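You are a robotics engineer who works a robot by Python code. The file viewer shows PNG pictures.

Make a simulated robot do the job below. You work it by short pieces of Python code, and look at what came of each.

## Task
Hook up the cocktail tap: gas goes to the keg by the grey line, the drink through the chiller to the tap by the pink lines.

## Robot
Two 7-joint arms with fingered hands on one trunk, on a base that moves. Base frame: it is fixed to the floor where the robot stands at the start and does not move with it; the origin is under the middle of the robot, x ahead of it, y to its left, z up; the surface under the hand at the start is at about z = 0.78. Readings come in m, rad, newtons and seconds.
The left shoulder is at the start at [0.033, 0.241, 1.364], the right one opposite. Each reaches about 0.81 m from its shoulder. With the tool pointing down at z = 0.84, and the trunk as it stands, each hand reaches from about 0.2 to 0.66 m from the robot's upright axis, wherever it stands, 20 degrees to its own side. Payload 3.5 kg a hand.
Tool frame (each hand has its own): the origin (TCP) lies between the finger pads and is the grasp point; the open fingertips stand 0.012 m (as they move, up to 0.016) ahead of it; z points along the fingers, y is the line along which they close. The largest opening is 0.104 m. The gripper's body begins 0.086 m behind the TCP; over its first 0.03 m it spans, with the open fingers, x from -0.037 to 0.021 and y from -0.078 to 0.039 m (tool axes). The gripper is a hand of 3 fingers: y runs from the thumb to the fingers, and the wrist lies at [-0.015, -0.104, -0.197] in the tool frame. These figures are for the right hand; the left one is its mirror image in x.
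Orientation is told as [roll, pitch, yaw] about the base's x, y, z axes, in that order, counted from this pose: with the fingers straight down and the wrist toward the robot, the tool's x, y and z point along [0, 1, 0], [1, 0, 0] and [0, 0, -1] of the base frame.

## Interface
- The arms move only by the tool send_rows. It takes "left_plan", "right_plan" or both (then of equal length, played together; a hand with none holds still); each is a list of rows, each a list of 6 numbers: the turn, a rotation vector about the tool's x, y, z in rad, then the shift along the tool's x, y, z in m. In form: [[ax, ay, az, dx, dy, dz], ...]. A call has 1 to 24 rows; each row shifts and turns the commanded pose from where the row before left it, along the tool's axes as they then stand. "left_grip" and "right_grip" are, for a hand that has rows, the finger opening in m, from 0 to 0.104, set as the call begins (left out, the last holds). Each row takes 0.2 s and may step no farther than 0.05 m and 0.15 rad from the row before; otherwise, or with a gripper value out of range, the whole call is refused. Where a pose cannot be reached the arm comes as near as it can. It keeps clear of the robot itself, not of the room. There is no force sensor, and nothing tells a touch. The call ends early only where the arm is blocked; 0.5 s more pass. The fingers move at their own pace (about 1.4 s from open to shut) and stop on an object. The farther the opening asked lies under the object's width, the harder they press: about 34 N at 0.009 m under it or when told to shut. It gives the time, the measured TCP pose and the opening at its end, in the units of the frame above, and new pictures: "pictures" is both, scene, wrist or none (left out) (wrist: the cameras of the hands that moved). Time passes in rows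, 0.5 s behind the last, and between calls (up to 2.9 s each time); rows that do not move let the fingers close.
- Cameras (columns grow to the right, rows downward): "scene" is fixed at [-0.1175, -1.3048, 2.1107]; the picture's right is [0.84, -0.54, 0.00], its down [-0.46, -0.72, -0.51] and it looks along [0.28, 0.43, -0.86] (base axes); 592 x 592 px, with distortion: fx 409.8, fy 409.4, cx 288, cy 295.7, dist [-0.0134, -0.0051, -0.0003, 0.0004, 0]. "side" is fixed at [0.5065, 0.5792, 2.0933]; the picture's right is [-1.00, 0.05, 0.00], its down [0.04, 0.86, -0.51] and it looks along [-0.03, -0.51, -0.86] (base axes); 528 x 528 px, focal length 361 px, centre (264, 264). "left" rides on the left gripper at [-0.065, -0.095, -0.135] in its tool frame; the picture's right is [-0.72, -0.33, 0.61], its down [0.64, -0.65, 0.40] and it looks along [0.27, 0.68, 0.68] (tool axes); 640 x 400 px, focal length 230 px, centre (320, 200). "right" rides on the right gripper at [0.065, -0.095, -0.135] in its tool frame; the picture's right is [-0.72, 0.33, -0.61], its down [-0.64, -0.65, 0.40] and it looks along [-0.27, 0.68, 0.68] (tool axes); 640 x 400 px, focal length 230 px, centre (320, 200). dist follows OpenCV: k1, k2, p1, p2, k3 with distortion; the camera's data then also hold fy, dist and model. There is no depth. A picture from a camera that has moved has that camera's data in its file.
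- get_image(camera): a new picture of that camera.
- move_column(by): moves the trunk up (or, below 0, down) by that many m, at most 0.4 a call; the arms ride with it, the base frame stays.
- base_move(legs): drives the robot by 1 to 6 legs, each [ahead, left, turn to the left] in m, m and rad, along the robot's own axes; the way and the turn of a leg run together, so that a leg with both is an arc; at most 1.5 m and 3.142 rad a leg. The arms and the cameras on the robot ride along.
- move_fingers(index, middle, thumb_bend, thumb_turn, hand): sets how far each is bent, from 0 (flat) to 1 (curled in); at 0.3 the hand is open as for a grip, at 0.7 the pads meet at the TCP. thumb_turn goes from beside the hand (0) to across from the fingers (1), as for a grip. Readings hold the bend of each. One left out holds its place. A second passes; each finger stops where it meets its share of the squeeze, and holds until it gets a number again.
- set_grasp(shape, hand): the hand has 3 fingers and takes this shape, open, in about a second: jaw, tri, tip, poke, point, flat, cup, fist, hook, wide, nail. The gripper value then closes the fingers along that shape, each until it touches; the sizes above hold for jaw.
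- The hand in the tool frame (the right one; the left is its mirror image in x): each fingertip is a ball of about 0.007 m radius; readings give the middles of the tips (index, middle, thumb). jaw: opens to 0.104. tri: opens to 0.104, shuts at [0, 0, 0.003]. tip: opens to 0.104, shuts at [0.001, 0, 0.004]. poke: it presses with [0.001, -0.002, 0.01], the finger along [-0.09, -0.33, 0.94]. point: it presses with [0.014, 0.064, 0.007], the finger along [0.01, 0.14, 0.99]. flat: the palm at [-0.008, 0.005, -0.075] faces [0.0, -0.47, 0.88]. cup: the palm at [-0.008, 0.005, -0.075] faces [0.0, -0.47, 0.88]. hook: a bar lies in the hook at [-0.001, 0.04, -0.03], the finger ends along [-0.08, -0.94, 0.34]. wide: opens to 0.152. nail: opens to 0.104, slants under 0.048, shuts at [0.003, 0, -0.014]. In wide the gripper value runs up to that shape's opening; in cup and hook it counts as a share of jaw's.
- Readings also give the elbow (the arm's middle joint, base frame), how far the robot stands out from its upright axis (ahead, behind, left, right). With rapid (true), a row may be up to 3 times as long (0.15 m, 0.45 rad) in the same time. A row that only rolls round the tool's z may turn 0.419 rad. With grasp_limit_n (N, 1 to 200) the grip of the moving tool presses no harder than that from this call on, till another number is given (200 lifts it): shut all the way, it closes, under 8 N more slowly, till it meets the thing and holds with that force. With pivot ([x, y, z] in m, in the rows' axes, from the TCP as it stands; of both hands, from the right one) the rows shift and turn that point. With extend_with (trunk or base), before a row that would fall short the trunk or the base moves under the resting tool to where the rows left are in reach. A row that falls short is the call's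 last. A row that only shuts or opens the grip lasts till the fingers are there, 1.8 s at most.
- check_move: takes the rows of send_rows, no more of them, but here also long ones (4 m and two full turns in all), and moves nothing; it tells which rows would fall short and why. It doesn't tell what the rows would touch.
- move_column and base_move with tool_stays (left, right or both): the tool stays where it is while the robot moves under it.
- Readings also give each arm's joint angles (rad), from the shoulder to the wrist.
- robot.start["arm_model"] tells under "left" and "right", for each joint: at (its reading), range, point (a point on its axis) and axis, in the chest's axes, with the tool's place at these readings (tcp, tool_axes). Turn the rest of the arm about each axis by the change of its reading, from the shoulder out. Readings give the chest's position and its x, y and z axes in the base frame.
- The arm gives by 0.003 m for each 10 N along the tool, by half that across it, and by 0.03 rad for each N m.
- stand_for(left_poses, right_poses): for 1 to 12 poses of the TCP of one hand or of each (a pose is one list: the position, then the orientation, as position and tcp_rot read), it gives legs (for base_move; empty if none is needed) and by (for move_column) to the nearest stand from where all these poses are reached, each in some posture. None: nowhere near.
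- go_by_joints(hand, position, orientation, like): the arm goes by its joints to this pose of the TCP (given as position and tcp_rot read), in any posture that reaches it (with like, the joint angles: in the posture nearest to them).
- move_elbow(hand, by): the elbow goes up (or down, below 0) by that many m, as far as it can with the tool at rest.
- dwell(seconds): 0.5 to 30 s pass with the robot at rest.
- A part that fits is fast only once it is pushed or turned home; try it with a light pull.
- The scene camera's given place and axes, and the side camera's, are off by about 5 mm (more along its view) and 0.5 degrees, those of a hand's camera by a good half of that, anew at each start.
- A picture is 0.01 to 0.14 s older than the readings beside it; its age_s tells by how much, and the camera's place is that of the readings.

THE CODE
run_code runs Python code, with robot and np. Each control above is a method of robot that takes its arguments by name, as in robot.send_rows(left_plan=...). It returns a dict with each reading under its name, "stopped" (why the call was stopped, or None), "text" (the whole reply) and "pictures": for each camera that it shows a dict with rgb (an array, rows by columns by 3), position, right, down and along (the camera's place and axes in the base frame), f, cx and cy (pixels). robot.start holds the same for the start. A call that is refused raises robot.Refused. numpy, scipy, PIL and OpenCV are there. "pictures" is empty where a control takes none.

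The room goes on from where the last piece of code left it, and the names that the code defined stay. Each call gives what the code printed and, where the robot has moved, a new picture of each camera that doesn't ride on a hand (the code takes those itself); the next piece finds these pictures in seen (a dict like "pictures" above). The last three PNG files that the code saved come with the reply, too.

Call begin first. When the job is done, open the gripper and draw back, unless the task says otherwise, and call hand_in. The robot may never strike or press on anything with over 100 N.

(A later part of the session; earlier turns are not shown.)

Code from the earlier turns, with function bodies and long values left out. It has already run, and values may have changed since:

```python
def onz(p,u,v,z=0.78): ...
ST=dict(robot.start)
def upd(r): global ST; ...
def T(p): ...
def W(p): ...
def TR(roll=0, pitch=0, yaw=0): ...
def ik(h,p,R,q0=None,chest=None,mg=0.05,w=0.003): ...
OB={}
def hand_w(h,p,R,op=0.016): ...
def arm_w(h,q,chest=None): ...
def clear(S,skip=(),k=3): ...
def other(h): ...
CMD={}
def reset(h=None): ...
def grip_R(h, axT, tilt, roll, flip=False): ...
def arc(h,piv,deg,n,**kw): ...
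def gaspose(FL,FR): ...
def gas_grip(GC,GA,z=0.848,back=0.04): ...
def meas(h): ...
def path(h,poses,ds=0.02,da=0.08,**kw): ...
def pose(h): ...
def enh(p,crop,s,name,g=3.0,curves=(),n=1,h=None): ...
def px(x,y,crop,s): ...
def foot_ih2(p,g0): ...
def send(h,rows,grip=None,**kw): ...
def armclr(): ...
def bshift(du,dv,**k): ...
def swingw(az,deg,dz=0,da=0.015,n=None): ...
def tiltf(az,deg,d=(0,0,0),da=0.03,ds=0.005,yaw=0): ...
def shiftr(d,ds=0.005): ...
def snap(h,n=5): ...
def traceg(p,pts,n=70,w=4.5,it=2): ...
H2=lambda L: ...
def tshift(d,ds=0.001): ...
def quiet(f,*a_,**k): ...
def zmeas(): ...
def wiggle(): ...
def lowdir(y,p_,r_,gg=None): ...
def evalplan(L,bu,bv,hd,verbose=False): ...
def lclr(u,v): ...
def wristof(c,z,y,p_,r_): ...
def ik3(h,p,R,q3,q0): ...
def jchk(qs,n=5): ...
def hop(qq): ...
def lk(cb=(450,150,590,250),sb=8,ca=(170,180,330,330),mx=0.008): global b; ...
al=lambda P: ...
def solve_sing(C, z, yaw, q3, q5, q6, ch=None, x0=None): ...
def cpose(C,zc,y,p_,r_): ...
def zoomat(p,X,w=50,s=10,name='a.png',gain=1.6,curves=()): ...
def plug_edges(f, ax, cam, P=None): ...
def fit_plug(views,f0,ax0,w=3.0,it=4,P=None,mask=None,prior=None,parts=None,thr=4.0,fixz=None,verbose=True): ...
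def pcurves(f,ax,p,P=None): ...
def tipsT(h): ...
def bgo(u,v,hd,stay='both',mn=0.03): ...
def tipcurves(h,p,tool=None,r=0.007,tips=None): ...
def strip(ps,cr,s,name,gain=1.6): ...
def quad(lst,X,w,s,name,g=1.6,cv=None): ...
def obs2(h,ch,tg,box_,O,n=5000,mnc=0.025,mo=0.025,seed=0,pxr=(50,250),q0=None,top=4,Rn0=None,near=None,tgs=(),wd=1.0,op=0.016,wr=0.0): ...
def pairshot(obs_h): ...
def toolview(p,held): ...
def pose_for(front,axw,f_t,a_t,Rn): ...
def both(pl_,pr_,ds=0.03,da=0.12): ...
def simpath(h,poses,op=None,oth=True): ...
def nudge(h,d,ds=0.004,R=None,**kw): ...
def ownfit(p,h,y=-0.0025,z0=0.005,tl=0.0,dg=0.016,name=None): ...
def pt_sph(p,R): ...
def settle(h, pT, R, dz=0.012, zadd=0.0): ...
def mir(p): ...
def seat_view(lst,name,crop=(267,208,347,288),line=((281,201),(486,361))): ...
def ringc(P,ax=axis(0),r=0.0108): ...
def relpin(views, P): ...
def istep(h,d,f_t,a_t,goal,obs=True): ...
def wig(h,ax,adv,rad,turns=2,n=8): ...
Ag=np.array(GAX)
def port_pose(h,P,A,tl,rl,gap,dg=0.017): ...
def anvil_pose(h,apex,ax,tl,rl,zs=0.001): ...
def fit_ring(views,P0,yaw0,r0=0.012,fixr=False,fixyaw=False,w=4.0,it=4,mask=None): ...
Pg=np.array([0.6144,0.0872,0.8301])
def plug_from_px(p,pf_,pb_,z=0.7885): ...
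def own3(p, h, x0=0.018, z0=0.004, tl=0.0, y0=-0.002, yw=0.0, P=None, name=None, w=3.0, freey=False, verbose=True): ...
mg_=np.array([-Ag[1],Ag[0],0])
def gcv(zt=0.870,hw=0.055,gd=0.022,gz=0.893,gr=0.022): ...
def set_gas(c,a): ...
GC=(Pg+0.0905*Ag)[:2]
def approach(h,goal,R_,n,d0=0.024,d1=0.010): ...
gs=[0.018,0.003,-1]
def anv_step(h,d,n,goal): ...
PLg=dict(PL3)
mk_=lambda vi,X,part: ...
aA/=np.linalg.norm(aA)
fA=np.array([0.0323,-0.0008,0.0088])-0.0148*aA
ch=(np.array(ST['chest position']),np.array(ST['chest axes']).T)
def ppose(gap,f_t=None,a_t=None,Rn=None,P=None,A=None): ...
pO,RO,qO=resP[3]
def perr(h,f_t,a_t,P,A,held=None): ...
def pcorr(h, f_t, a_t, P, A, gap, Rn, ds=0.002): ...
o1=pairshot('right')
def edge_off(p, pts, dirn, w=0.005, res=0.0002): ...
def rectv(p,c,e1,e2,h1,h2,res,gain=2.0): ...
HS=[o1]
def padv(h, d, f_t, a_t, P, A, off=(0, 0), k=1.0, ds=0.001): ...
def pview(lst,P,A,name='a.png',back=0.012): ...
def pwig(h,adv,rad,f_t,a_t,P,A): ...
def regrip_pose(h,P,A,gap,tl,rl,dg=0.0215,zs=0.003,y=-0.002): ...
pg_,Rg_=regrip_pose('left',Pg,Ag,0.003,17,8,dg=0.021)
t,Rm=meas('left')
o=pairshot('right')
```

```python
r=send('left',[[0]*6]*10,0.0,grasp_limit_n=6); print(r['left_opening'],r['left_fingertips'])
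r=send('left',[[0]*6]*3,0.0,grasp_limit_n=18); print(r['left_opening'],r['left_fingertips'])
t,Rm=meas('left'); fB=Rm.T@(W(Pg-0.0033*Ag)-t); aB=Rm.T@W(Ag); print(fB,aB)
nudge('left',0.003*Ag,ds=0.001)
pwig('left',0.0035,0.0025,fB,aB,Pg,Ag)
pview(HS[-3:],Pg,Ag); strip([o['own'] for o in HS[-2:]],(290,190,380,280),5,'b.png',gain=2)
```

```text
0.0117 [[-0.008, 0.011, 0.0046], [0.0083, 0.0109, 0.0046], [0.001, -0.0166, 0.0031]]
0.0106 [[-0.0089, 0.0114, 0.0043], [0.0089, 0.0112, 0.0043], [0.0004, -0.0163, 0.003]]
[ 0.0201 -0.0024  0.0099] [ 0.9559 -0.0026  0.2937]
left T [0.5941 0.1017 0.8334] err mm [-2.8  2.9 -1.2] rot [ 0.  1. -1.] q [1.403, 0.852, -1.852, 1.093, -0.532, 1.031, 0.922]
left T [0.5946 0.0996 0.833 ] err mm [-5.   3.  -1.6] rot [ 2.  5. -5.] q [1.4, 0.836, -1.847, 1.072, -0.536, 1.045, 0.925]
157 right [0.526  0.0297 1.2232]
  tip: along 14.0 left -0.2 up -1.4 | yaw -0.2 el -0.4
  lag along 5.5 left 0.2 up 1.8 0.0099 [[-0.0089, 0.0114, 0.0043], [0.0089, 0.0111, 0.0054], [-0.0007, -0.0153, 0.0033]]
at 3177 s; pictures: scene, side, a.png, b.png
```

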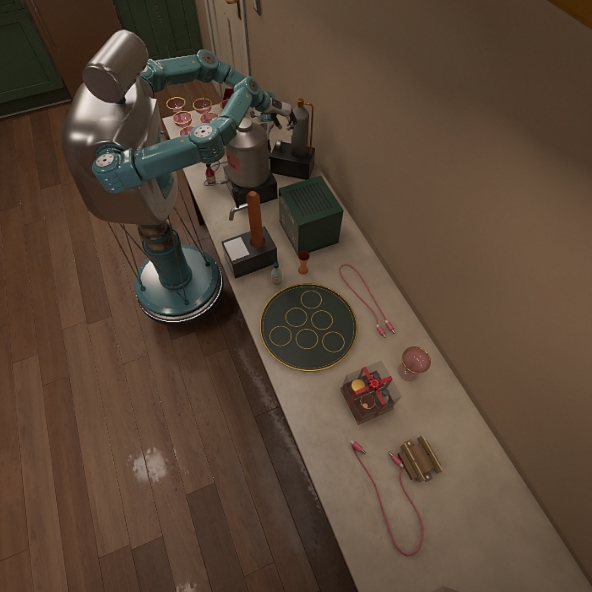

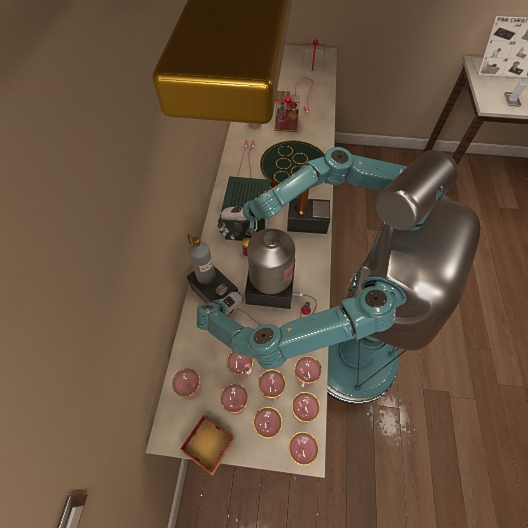

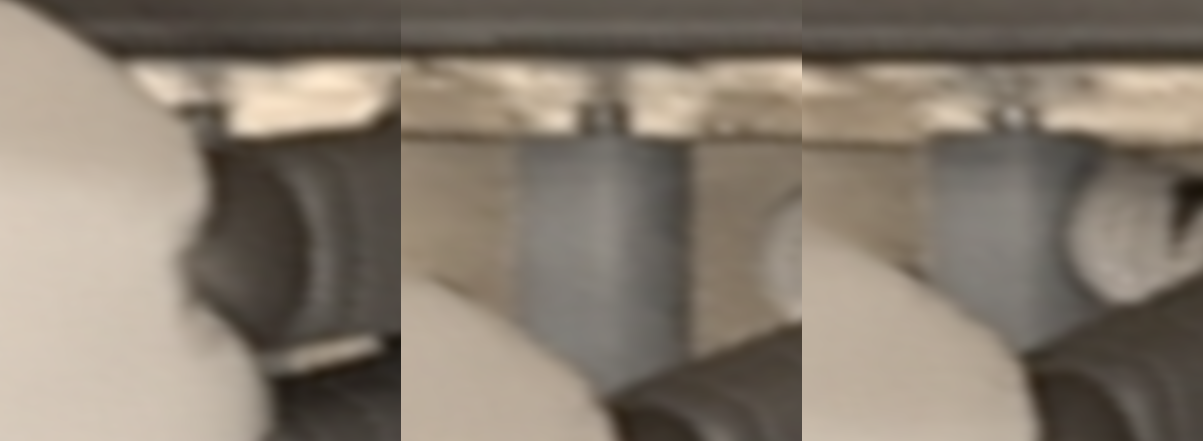

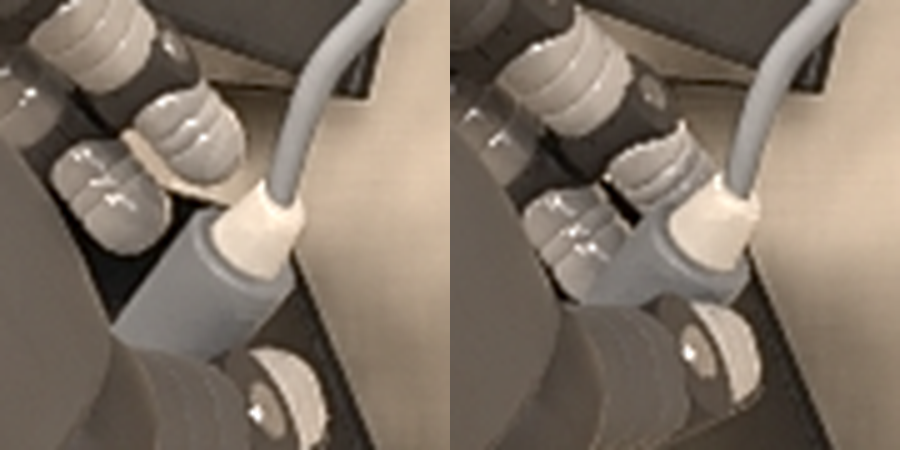

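```python
pwig('left',0.0035,0.003,fB,aB,Pg,Ag)
pview(HS[-3:],Pg,Ag); strip([o['own'] for o in HS[-2:]],(290,190,380,280),5,'b.png',gain=2)
```

```text
left T [0.5978 0.0988 0.8326] err mm [-4.6  4.4 -2. ] rot [ 2.  7. -8.] q [1.393, 0.826, -1.836, 1.047, -0.536, 1.058, 0.922]
158 right [0.5257 0.0297 1.2234]
  tip: along 17.0 left 1.3 up -1.3 | yaw -0.2 el -0.4
  lag along 6.0 left -1.4 up 1.7 0.0092 [[-0.0089, 0.0114, 0.0043], [0.0089, 0.0111, 0.0054], [0.0006, -0.0167, 0.0036]]
at 3181 s; pictures: scene, side, a.png, b.png
```

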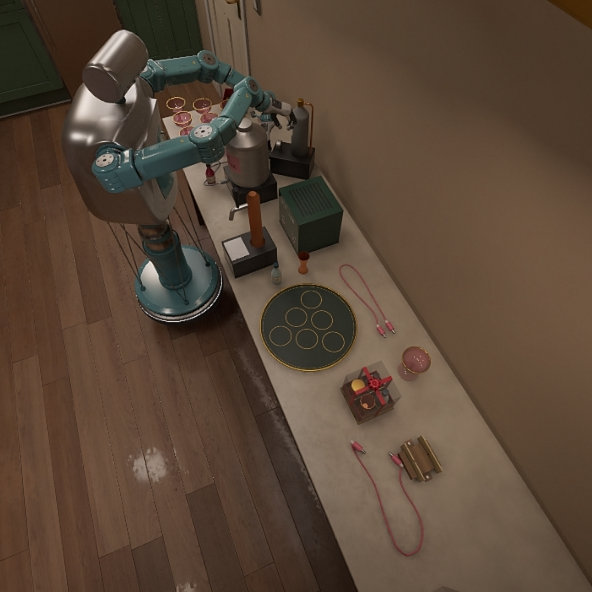

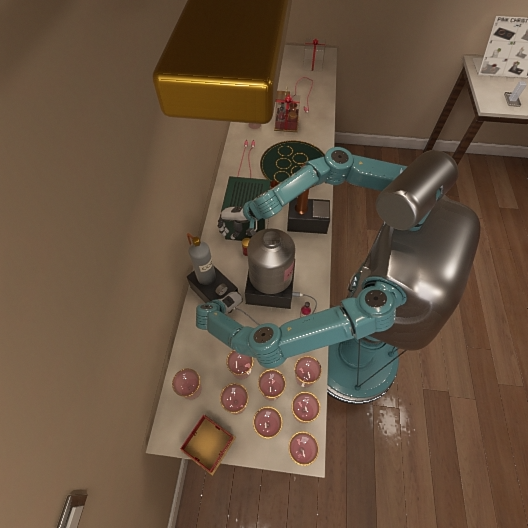

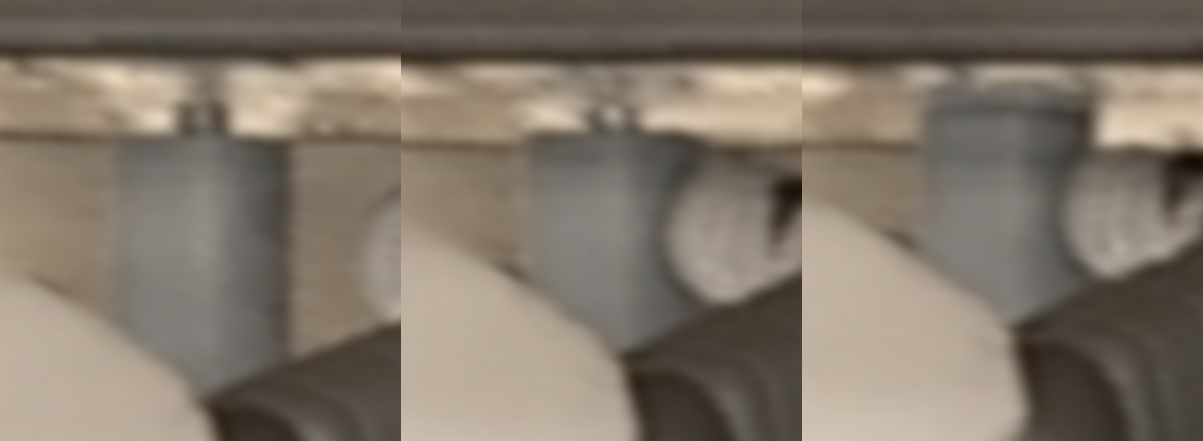

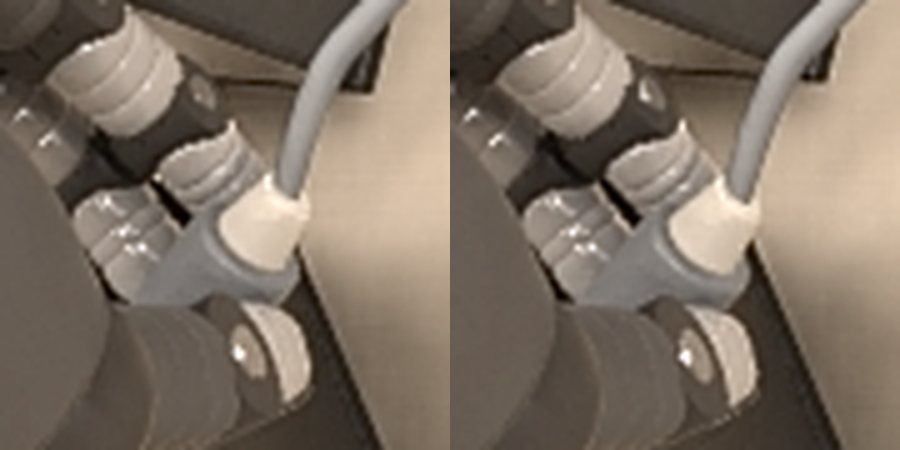

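```python
pwig('left',0.002,0.002,fB,aB,Pg,Ag)
def plook(h,d,f_t,a_t,P,A,ds=0.0015):
    nudge(h,d,ds=ds); o=pairshot(other(h)); HS.append(o); e=perr(h,f_t,a_t,P,A,o['held']); m=np.array([-A[1],A[0],0]); l=T(CMD[h][0])-T(o['held'][0])
    print('  lag along %.1f left %.1f up %.1f'%(l@A*1000,l@m*1000,l[2]*1000),ST[h+'_opening'],ST[h+'_fingertips']); return e
plook('left',-0.011*Ag,fB,aB,Pg,Ag)
plook('left',-0.002*Ag,fB,aB,Pg,Ag)
pview(HS[-4:],Pg,Ag)
```

```text
left T [0.5999 0.0977 0.8336] err mm [-4.   4.5 -1. ] rot [ 2.  4. -7.] q [1.393, 0.82, -1.833, 1.04, -0.539, 1.059, 0.925]
159 right [0.5259 0.0298 1.2233]
  tip: along 18.8 left 1.0 up -0.7 | yaw -0.2 el -0.4
  lag along 6.2 left -1.1 up 1.1 0.0103 [[-0.0089, 0.0114, 0.0043], [0.0066, 0.0112, 0.0045], [-0.0019, -0.0156, 0.0032]]
left T [0.597  0.1    0.8338] err mm [ 1.7  0.  -0.8] rot [-1. -4. -1.] q [1.393, 0.848, -1.829, 1.086, -0.545, 1.031, 0.927]
160 right [0.5277 0.0292 1.2222]
  tip: along 15.9 left 0.4 up -0.4 | yaw 0.2 el 0.2
  lag along -1.9 left -0.3 up 1.2 0.0097 [[-0.0089, 0.0097, 0.0042], [0.0066, 0.0112, 0.0045], [0.0008, -0.0162, 0.0022]]
left T [0.5976 0.098  0.8326] err mm [ 3.9 -3.3 -2. ] rot [-4. -4.  1.] q [1.391, 0.852, -1.829, 1.091, -0.545, 1.03, 0.925]
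161 right [0.5278 0.0292 1.2222]
  tip: along 16.0 left -0.2 up -1.1 | yaw 0.2 el 0.3
  lag along -4.0 left 0.3 up 1.9 0.0089 [[-0.0089, 0.0097, 0.0042], [0.0081, 0.0112, 0.0051], [0.0008, -0.0162, 0.0022]]
at 3189 s; pictures: scene, side, a.png
```

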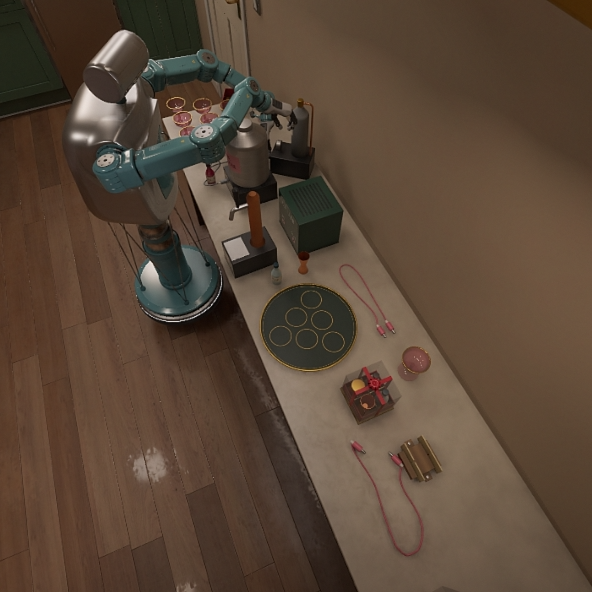

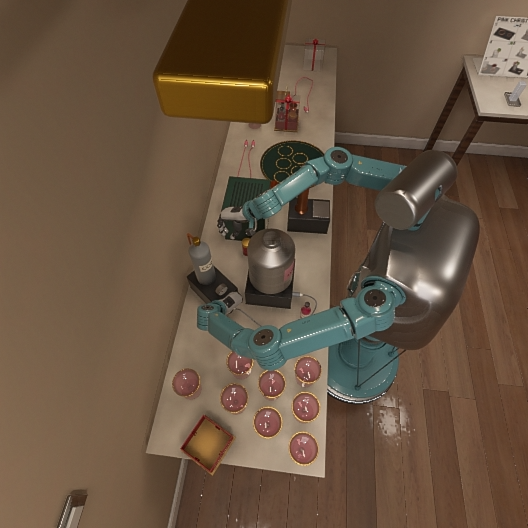

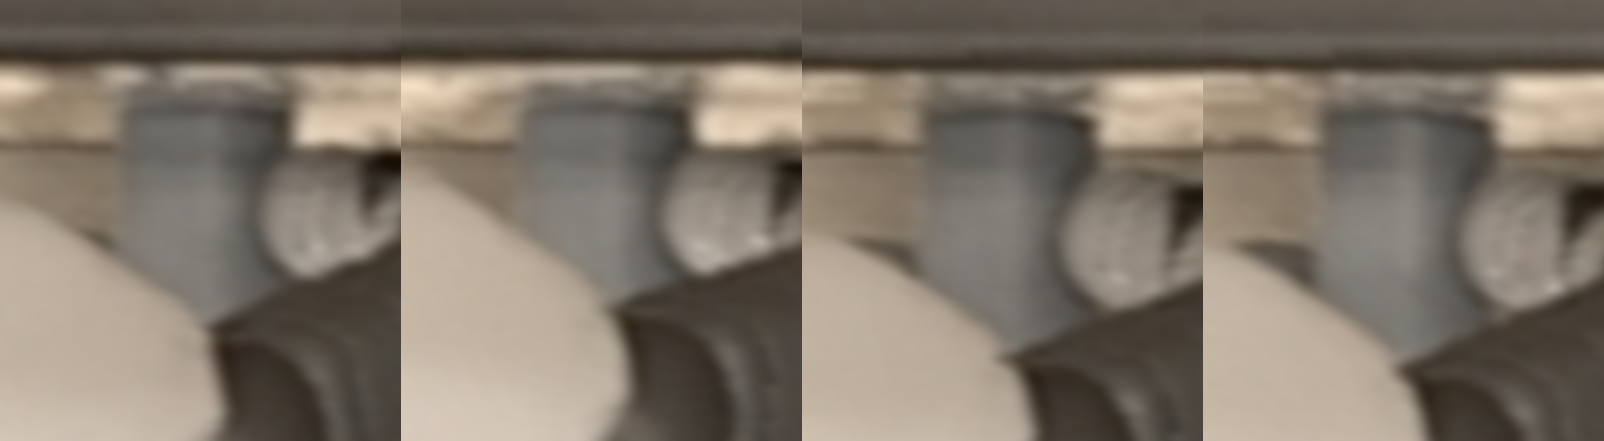

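```python
nudge('left',0.010*Ag,ds=0.0015); nudge('left',-0.005*Ag,ds=0.0015)
send('left',[[0]*6]*6,0.034); print(ST['left_opening'])
p_,R_=CMD['left'][0],CMD['left'][1]
Ps=[(T(p_-0.03*R_[:,2]),R_),(T(p_-0.06*R_[:,2])+[-0.005,0.015,0],R_)]
print(simpath('left',Ps)); path('left',Ps,ds=0.008)
o=pairshot('right'); HS.append(o); pview(HS[-2:],Pg,Ag)
enh(o['own'],(200,100,520,400),3,'b.png',g=1.8)
```

```text
left T [0.5971 0.0965 0.8342] err mm [-4.5  1.4 -0.4] rot [ 4.  5. -7.] q [1.393, 0.827, -1.827, 1.052, -0.545, 1.056, 0.929]
left T [0.5965 0.0969 0.8342] err mm [-1.2 -1.3 -0.4] rot [-1.  2. -4.] q [1.438, 0.845, -1.892, 1.093, -0.504, 1.028, 0.916]
0.0325
sim left ikerr 0.0000 [(0.0062, 'h:gasb'), (0.0143, 'h:kegb'), (0.0311, 'h:gauge'), (0.0817, 'a:gauge')] other 0.172 q [ 1.51  0.92 -1.91  1.2  -0.53  1.03  0.98]
sim left ikerr 0.0000 [(0.0217, 'h:gasb'), (0.0309, 'h:kegb'), (0.0422, 'h:gauge'), (0.1095, 'a:g0')] other 0.174 q [ 1.58  1.03 -1.92  1.32 -0.57  1.05  1.02]
(np.float64(8.884650787613623e-06), 0.0062, 0.1720659565139981)
left T [0.5832 0.1299 0.8924] err mm [-0.7 -0.4  1. ] rot [-1. -1. -3.] q [1.581, 1.033, -1.909, 1.328, -0.578, 1.051, 1.031]
162 right [0.5272 0.0296 1.2225]
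at 3196 s; pictures: scene, side, a.png, b.png
```

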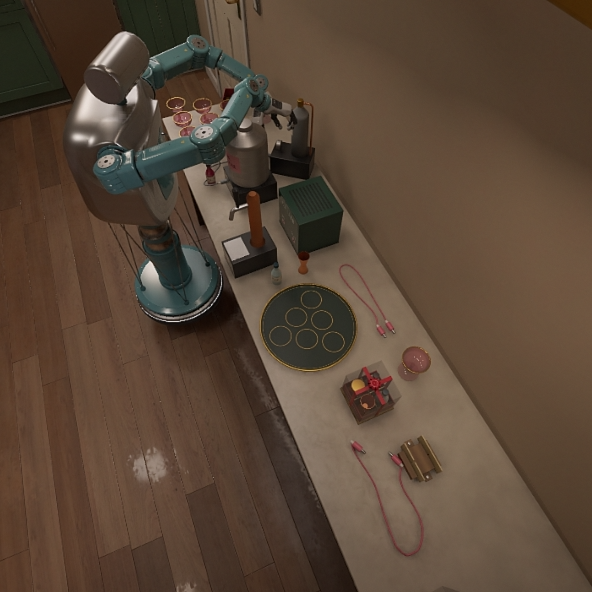

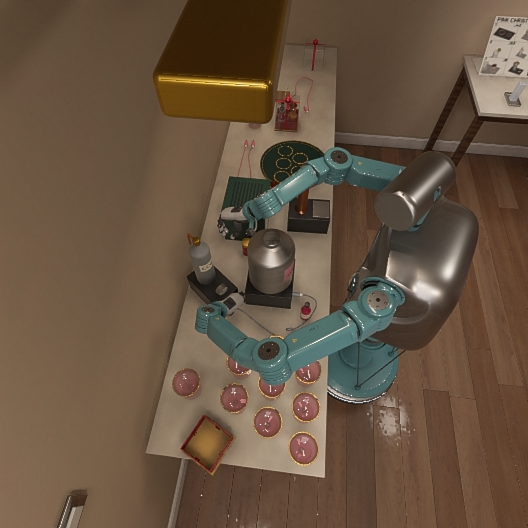

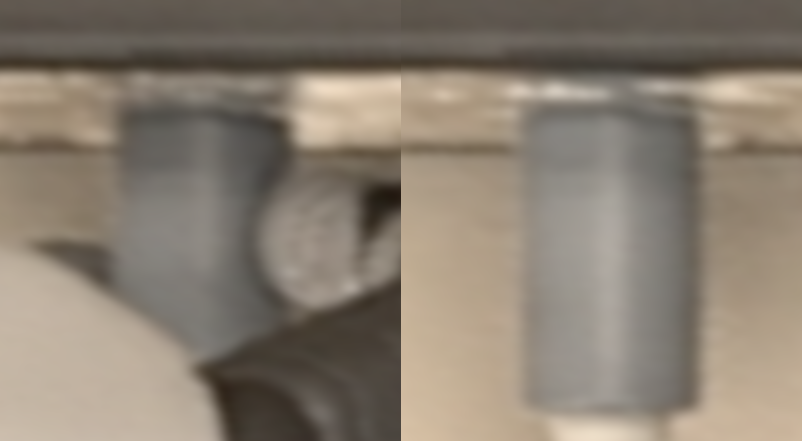

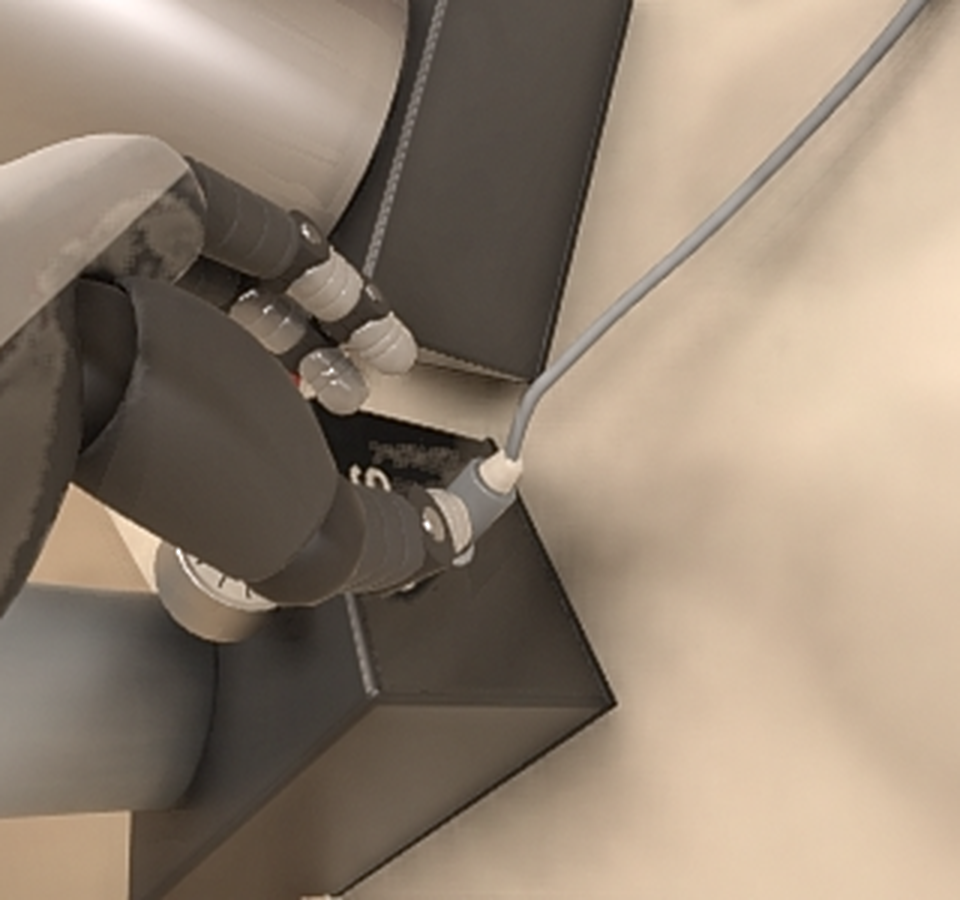

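```python
Pr=[(T(CMD['right'][0])+[0.0,-0.03,0.06],RO),(np.array([0.56,-0.12,1.24]),TR(5,-22,-5))]
r_=simpath('right',Pr); print(r_); path('right',Pr,ds=0.02)
GA=38.4; piv=GC+0.068*np.array([np.cos(np.radians(GA)),-np.sin(np.radians(GA))])
for a_ in (38.4,30,24):
    c_=piv-0.068*np.array([np.cos(np.radians(a_)),-np.sin(np.radians(a_))]); t,R_=gas_grip(c_,a_,0.857,0.03)
    q,e=ik('left',W(t),R_,None,ch,mg=0.08); print(a_,c_.round(4),t.round(3),q.round(2),round(e,4),clear(hand_w('left',W(t),R_,0.136),k=5),clear(arm_w('left',q))[0])
set_gas(GC,GA)
```

```text
sim right ikerr 0.0000 [(0.0494, 'h:keg'), (0.0531, 'h:kegn'), (0.0635, 'h:gas'), (0.0703, 'a:spout')] other 0.205 q [ 1.91 -0.12 -1.51  1.06  1.08 -1.31  1.34]
sim right ikerr 0.0000 [(0.0578, 'a:spout'), (0.0777, 'h:kegn'), (0.0958, 'h:keg'), (0.1041, 'h:gas')] other 0.263 q [ 2.04  0.23 -1.44  1.59  1.02 -1.24  1.21]
(np.float64(2.233475105035638e-05), 0.0494, 0.2048430425950346)
right T [ 0.5604 -0.1178  1.2404] err mm [0.4 2.2 0.4] rot [-1. -4. -1.] q [2.063, 0.229, -1.461, 1.59, 1.031, -1.229, 1.218]
38.4 [0.6853 0.031 ] [0.638 0.068 0.857] [ 1.53  0.68 -1.93  0.93 -0.61  1.06  1.06] 0.0001 [(0.0029, 'gasb'), (0.0073, 'gauge'), (0.0198, 'kegb'), (0.0363, 'keg'), (0.0397, 'gas')] (0.0518, 'gas')
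30 [0.6797 0.0227] [0.628 0.053 0.857] [ 1.57  0.73 -1.98  1.13 -0.64  0.85  1.26] 0.0 [(0.0029, 'gasb'), (0.0073, 'gauge'), (0.0168, 'kegb'), (0.0252, 'keg'), (0.0397, 'gas')] (0.0517, 'gas')
24 [0.6765 0.0164] [0.622 0.041 0.857] [ 1.61  0.75 -2.04  1.24 -0.66  0.71  1.4 ] 0.0 [(0.0029, 'gasb'), (0.0073, 'gauge'), (0.0165, 'kegb'), (0.0216, 'keg'), (0.0397, 'gas')] (0.0516, 'gas')
at 3199 s; pictures: scene, side
```

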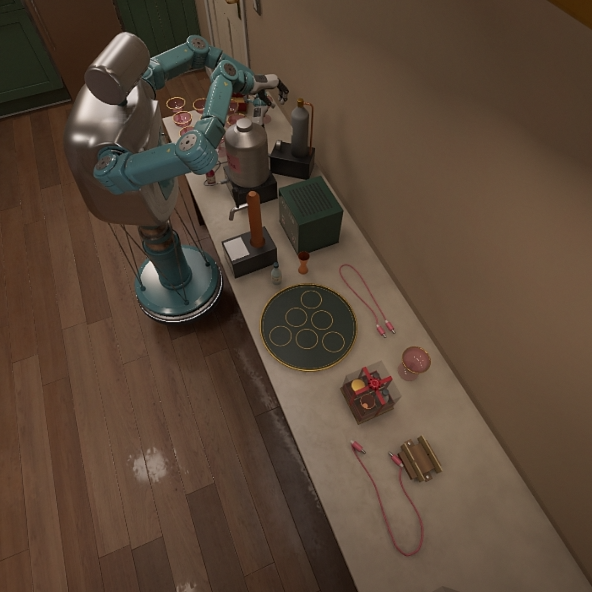

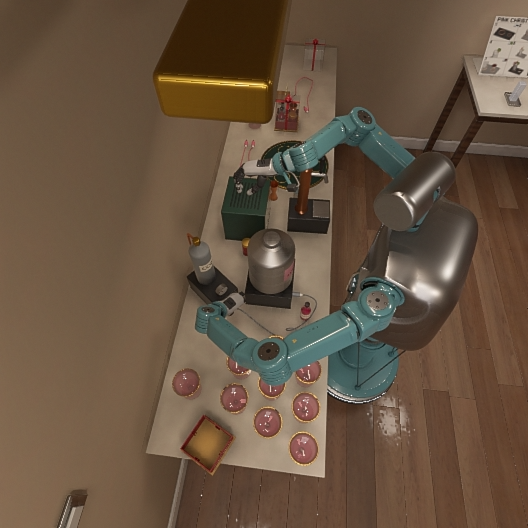

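```python
t_,R_=gas_grip(GC,GA,0.857,0.03)
Ps=[(np.array([0.635,0.105,0.965]),R_)]
print(simpath('left',Ps)); path('left',Ps,ds=0.015)
print(clear(hand_w('left',*pose('left'),0.155),k=4))
upd(robot.set_grasp(shape='wide',hand='left')); reset('left')
r=send('left',[[0]*6]*3,0.136,grasp_limit_n=36); print(r['left_opening'],r['left_fingertips'])
Ps=[(t_+[0,0,0.09],R_),(t_+[0,0,0.03],R_)]
print(simpath('left',Ps)); path('left',Ps,ds=0.012)
t,Rm=meas('left'); print('off',((T(t)-t_)*1000).round(1))
w1=snap('left'); enh(w1,(0,0,640,400),1.5,'a.png',g=1.6)
```

```text
sim left ikerr 0.0000 [(0.0264, 'h:gauge'), (0.0398, 'h:gasb'), (0.0574, 'h:gas'), (0.0577, 'h:kegb')] other 0.257 q [ 1.79  0.87 -1.94  1.18 -0.68  1.18  1.24]
(np.float64(9.431853599922913e-06), 0.0264, 0.2567772594713185)
left T [0.6361 0.1054 0.9668] err mm [1.1 0.4 1.8] rot [ 0.  3. -1.] q [1.794, 0.869, -1.951, 1.173, -0.674, 1.185, 1.23]
[(0.0441, 'keg'), (0.0539, 'gauge'), (0.0638, 'gas'), (0.0771, 'kegn')]
0.1362 [[-0.0055, 0.0743, -0.0068], [0.0111, 0.0752, -0.007], [-0.0012, -0.0738, -0.0075]]
sim left ikerr 0.0000 [(0.0363, 'h:keg'), (0.0397, 'h:gas'), (0.0467, 'h:gauge'), (0.0518, 'a:gas')] other 0.244 q [ 1.74  0.77 -1.94  1.12 -0.66  1.13  1.24]
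sim left ikerr 0.0000 [(0.0143, 'h:gasb'), (0.0237, 'h:gauge'), (0.0265, 'h:kegb'), (0.0363, 'h:keg')] other 0.266 q [ 1.61  0.72 -1.93  1.02 -0.64  1.07  1.13]
(np.float64(1.0175170761948393e-05), 0.0143, 0.24441167811855452)
left T [0.6356 0.066  0.8837] err mm [-2.7 -2.2 -3.3] rot [-4. -5. -2.] q [1.593, 0.728, -1.918, 1.038, -0.658, 1.059, 1.138]
off [-2.5 -1.8 26.1]
163 left [0.6186 0.2019 0.9985]
at 3206 s; pictures: scene, side, a.png
```

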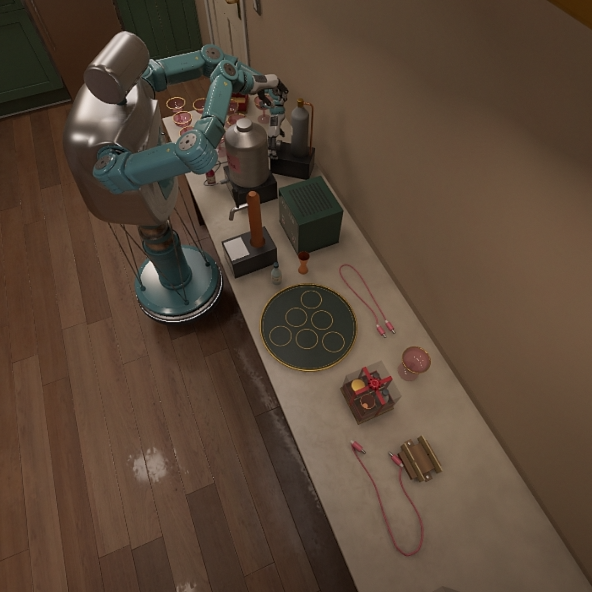

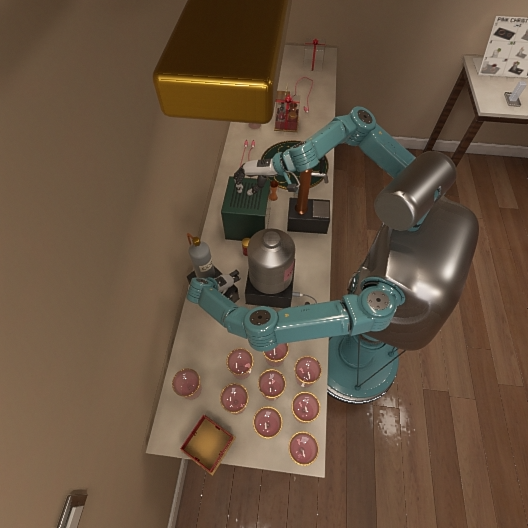

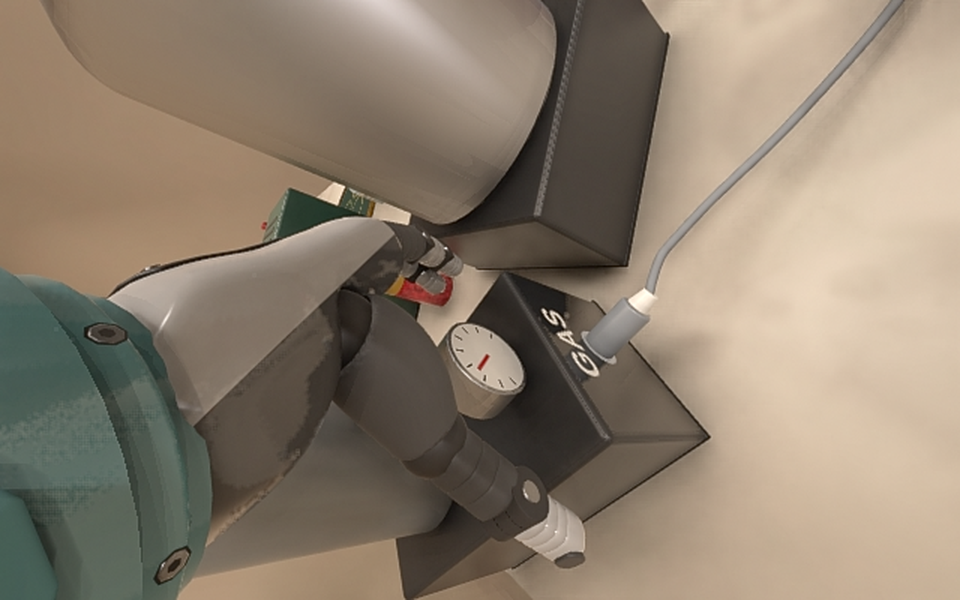

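```python
path('left',[(t_+[0.0025,0.002,0.003],R_)],ds=0.005)
r=send('left',[[0]*6]*12,0.09); print(r['left_opening'],r['left_fingertips'],T(r['left_position']))
nudge('left',[0,0,0.006],ds=0.003)
for d in (5,5):
    arc('left',piv,d,6)
    if np.linalg.norm(pose('left')[0]-CMD['left'][0])>0.011: print('lag stop'); break
w2=snap('left'); enh(w2,(240,100,520,340),3.5,'a.png',g=1.8)
```

```text
left T [0.6405 0.0703 0.8569] err mm [-0.3  0.1 -3.1] rot [-4. -5. -2.] q [1.522, 0.684, -1.897, 0.932, -0.641, 1.072, 1.066]
0.1095 [[-0.0062, 0.0619, 0.0011], [0.0109, 0.0584, 0.003], [-0.0001, -0.0631, -0.0012]] [0.6384 0.0672 0.861 ]
left T [0.6375 0.0675 0.8613] err mm [-3.3 -2.7 -4.7] rot [-2. -4. -1.] q [1.536, 0.695, -1.902, 0.967, -0.648, 1.061, 1.089]
T [0.6361 0.0651 0.8639] err [ 2.   3.7 -2.1] rot [ 10. -10. -16.] 0.0988 [[-0.0076, 0.0594, 0.0019], [0.0102, 0.0593, 0.0034], [0.0011, -0.0648, 0.0001]] None
T [0.6296 0.0562 0.8664] err [1.5 4.2 0.4] rot [ 17. -20. -19.] 0.1047 [[-0.0064, 0.0587, 0.0019], [0.0103, 0.0581, 0.0046], [-0.0013, -0.065, 0.0001]] None
164 left [0.5896 0.1842 0.9832]
at 3216 s; pictures: scene, side, a.png
```

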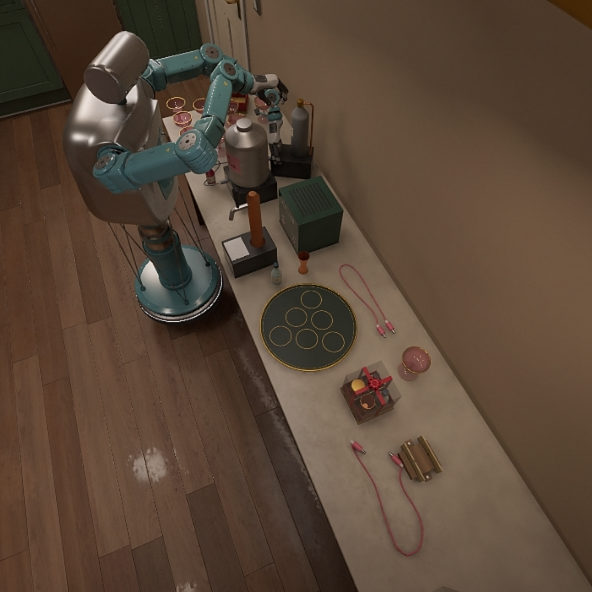

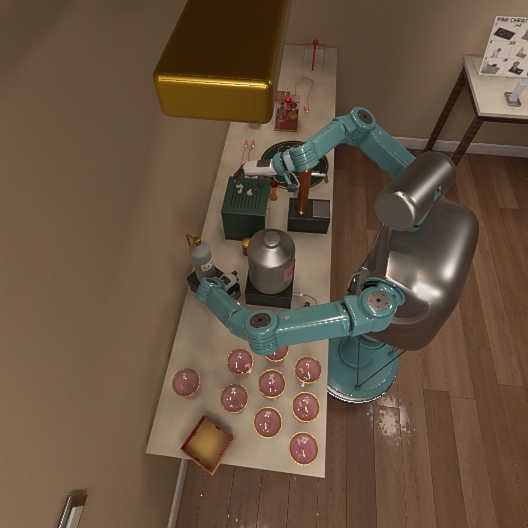

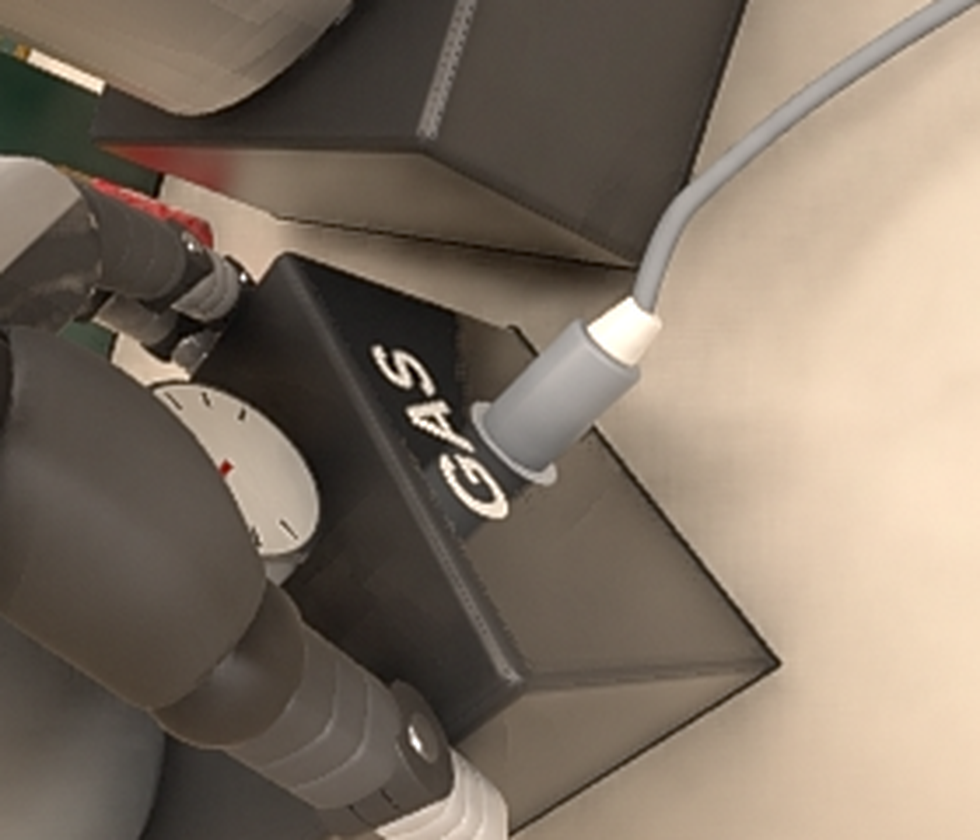

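```python
cr=(240,100,520,340)
for z_ in (0.78,0.784):
    FL=T(onz(w2,*px(780,662,cr,3.5),z_)); FR=T(onz(w2,*px(512,327,cr,3.5),z_)); c_,a_=gaspose(FL,FR)
    n_=np.array([-np.cos(np.radians(a_)),np.sin(np.radians(a_))]); print('tail',c_+0.13*n_)
print('keg corner',T(onz(w2,*px(640,270,cr,3.5),0.78)))
```

```text
gas c [0.6816 0.0251] a 31.0 w 0.1114
tail [0.5701 0.092 ]
gas c [0.6807 0.0263] a 31.0 w 0.1092
tail [0.5693 0.0932]
keg corner [0.5517 0.0602 0.78  ]
at 3216 s; pictures: none, as the robot has not moved
```

```python
nudge('left',[0.004,0.0,0],ds=0.001)
arc('left',piv+[0.004,0],3.5,5); arc('left',piv+[0.004,0],3,4)
w3=snap('left'); enh(w3,(240,100,520,340),3.5,'a.png',g=1.8)
```

```text
left T [0.6294 0.0552 0.866 ] err mm [-2.7  3.2  0. ] rot [ 20. -19. -28.] q [1.593, 0.747, -1.96, 1.164, -0.712, 0.852, 1.316]
T [0.6276 0.0499 0.866 ] err [-0.9  4.8  0. ] rot [ 18. -16. -18.] 0.1043 [[-0.0082, 0.0588, 0.002], [0.0096, 0.0571, 0.004], [0.0004, -0.0652, -0.0009]] None
T [0.6267 0.0426 0.8682] err [1.  3.5 2.2] rot [ 19. -15. -14.] 0.0997 [[-0.0067, 0.0554, 0.0028], [0.0096, 0.0571, 0.004], [0.0003, -0.0655, -0.0007]] None
165 left [0.5723 0.1654 0.9857]
at 3220 s; pictures: scene, side, a.png
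```

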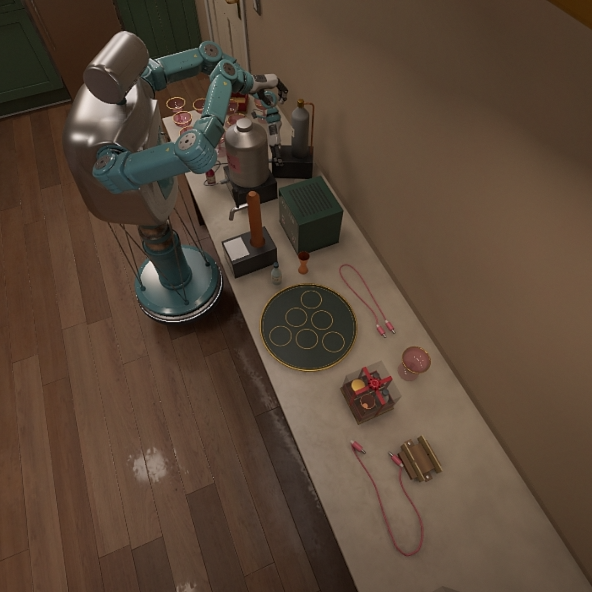

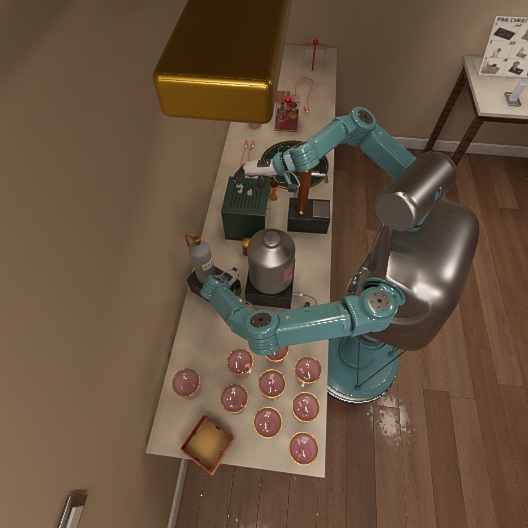

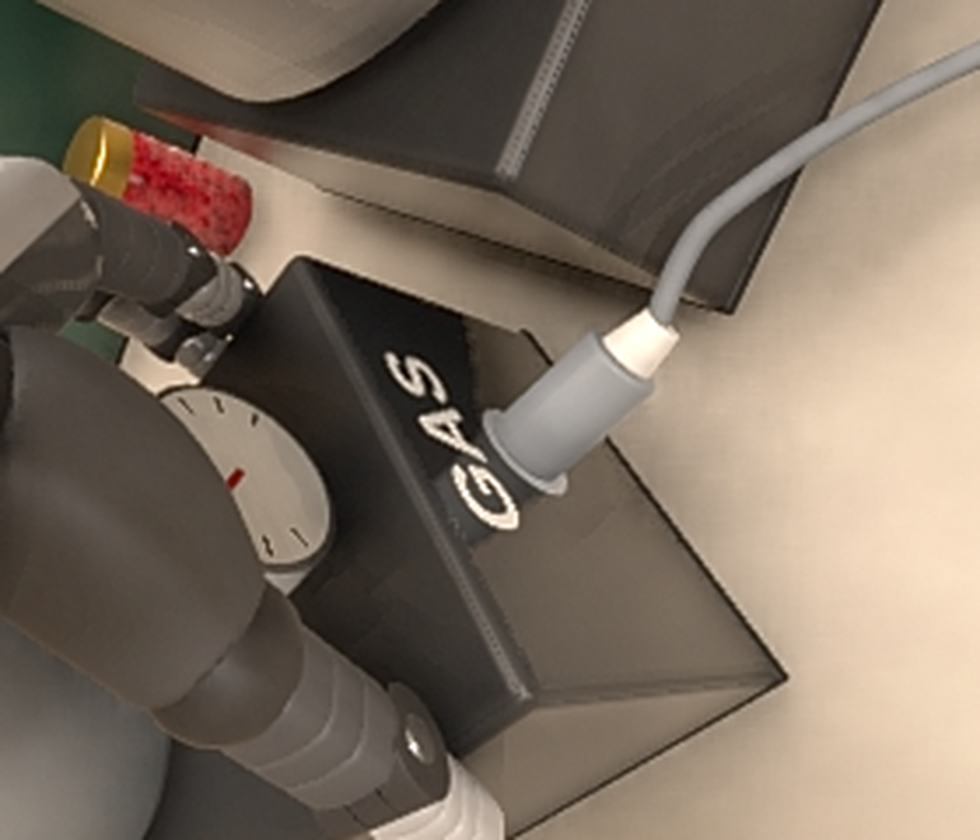

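```python
for z_ in (0.78,0.784):
    FL=T(onz(w3,*px(789,677,cr,3.5),z_)); FR=T(onz(w3,*px(523,330,cr,3.5),z_)); c_,a_=gaspose(FL,FR)
    n_=np.array([-np.cos(np.radians(a_)),np.sin(np.radians(a_))]); print('tail',c_+0.13*n_)
print('keg corner',T(onz(w3,*px(733,315,cr,3.5),0.78)))
```

```text
gas c [0.683 0.019] a 25.0 w 0.1126
tail [0.5652 0.074 ]
gas c [0.682  0.0201] a 25.0 w 0.1104
tail [0.5642 0.0751]
keg corner [0.5533 0.0636 0.78  ]
at 3220 s; pictures: none, as the robot has not moved
```

```python
nudge('left',[0.003,0.0,0],ds=0.001)
arc('left',piv+[0.007,0],2.0,3)
t,Rm=meas('left'); path('left',[(T(t)+[0,0,-0.003],Rm)],ds=0.002)
send('left',[[0]*6]*6,0.136); print(ST['left_opening'],ST['left_fingertips'])
w4=snap('left'); enh(w4,(240,100,520,340),3.5,'a.png',g=1.8)
```

```text
left T [0.6271 0.0441 0.8678] err mm [-1.6  5.   1.8] rot [ 17. -13. -11.] q [1.632, 0.757, -2.012, 1.258, -0.745, 0.712, 1.492]
T [0.6276 0.0404 0.8696] err [0.6 5.4 3.6] rot [ 17. -12. -11.] 0.0995 [[-0.0077, 0.0565, 0.0028], [0.0084, 0.0558, 0.0046], [0.0007, -0.0653, -0.0009]] None
left T [0.6272 0.0408 0.8696] err mm [0.2 0.8 3.7] rot [ 5. -9. -6.] q [1.653, 0.764, -2.039, 1.299, -0.766, 0.663, 1.543]
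0.1386 [[-0.0063, 0.0748, -0.008], [0.0116, 0.0744, -0.0055], [-0.0004, -0.0765, -0.0076]]
166 left [0.5668 0.1586 0.981 ]
at 3225 s; pictures: scene, side, a.png
```

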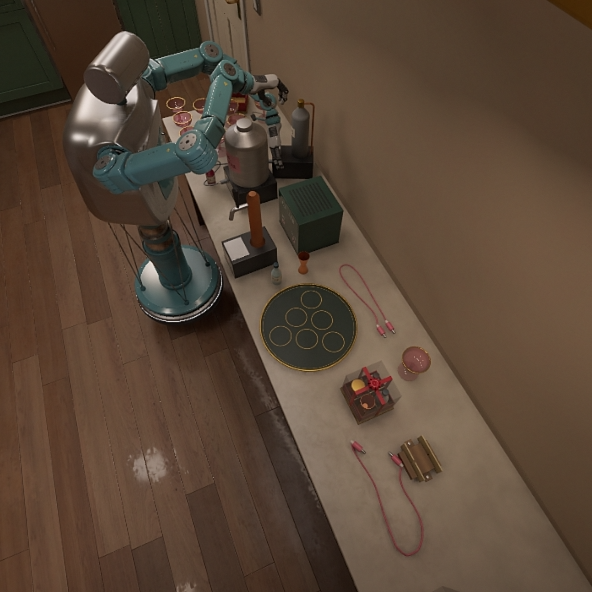

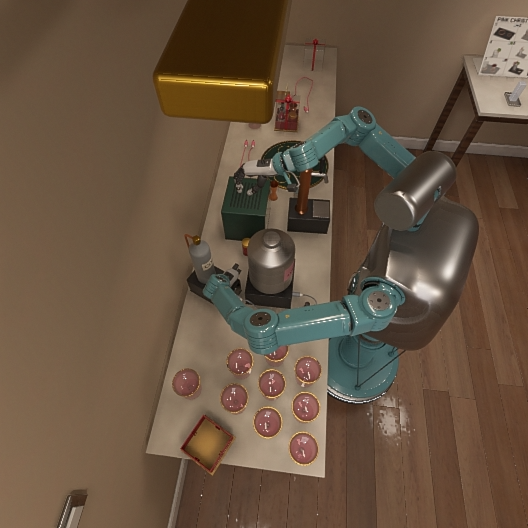

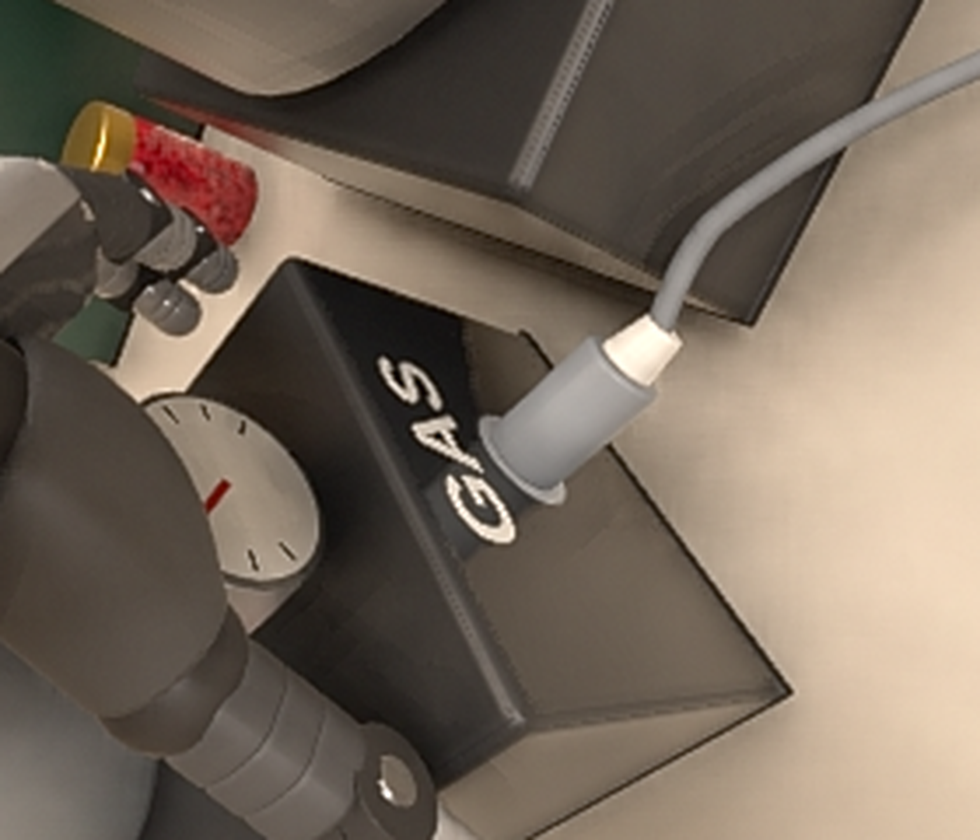

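```python
FL=T(onz(w4,*px(794,691,cr,3.5),0.78)); FR=T(onz(w4,*px(523,332,cr,3.5),0.78)); GC,GA=gaspose(FL,FR); print(set_gas(GC,GA))
pg2,ag2=set_gas(GC,GA); OB['plugA']=('b',pg2-0.02*ag2,np.array([0.02,0.009,0.009]),-np.radians(GA))
p_,R_=T(CMD['left'][0]),CMD['left'][1]
Ps=[(p_+[0.002,0.003,0.05],R_),(p_+[0.008,0.03,0.11],R_),(np.array([0.63,0.16,1.02]),TR(10,-5,-85))]
r_=simpath('left',Ps); print(r_)
path('left',Ps,ds=0.012)
upd(robot.set_grasp(shape='tri',hand='left')); reset('left'); send('left',[[0]*6]*2,0.028)
w5=snap('left'); enh(w5,(0,0,640,400),1.8,'a.png',g=1.5)
```

```text
gas c [0.6836 0.0189] a 23.5 w 0.1121
(array([0.6011, 0.0548, 0.83  ]), array([ 0.9171, -0.3987,  0.    ]))
sim left ikerr 0.0000 [(0.0159, 'h:gasb'), (0.023, 'h:gauge'), (0.0298, 'h:keg'), (0.0396, 'h:gas')] other 0.240 q [ 1.77  0.8  -2.05  1.36 -0.78  0.72  1.62]
sim left ikerr 0.0000 [(0.0364, 'h:keg'), (0.04, 'h:gauge'), (0.0408, 'h:gas'), (0.0625, 'a:gas')] other 0.221 q [ 1.9   0.89 -2.05  1.4  -0.78  0.85  1.65]
sim left ikerr 0.0000 [(0.0376, 'h:gas'), (0.0593, 'h:keg'), (0.0627, 'h:gauge'), (0.1065, 'a:gas')] other 0.234 q [ 2.12  1.21 -2.16  1.61 -0.9   0.79  2.07]
(np.float64(2.382866538062976e-05), 0.0159, 0.22106200531619302)
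left T [0.6279 0.1595 1.0183] err mm [-2.1 -0.5 -1.7] rot [-1. -5.  2.] q [2.173, 1.215, -2.201, 1.641, -0.901, 0.777, 2.086]
167 left [0.5317 0.2566 1.1327]
at 3233 s; pictures: scene, side, a.png
```

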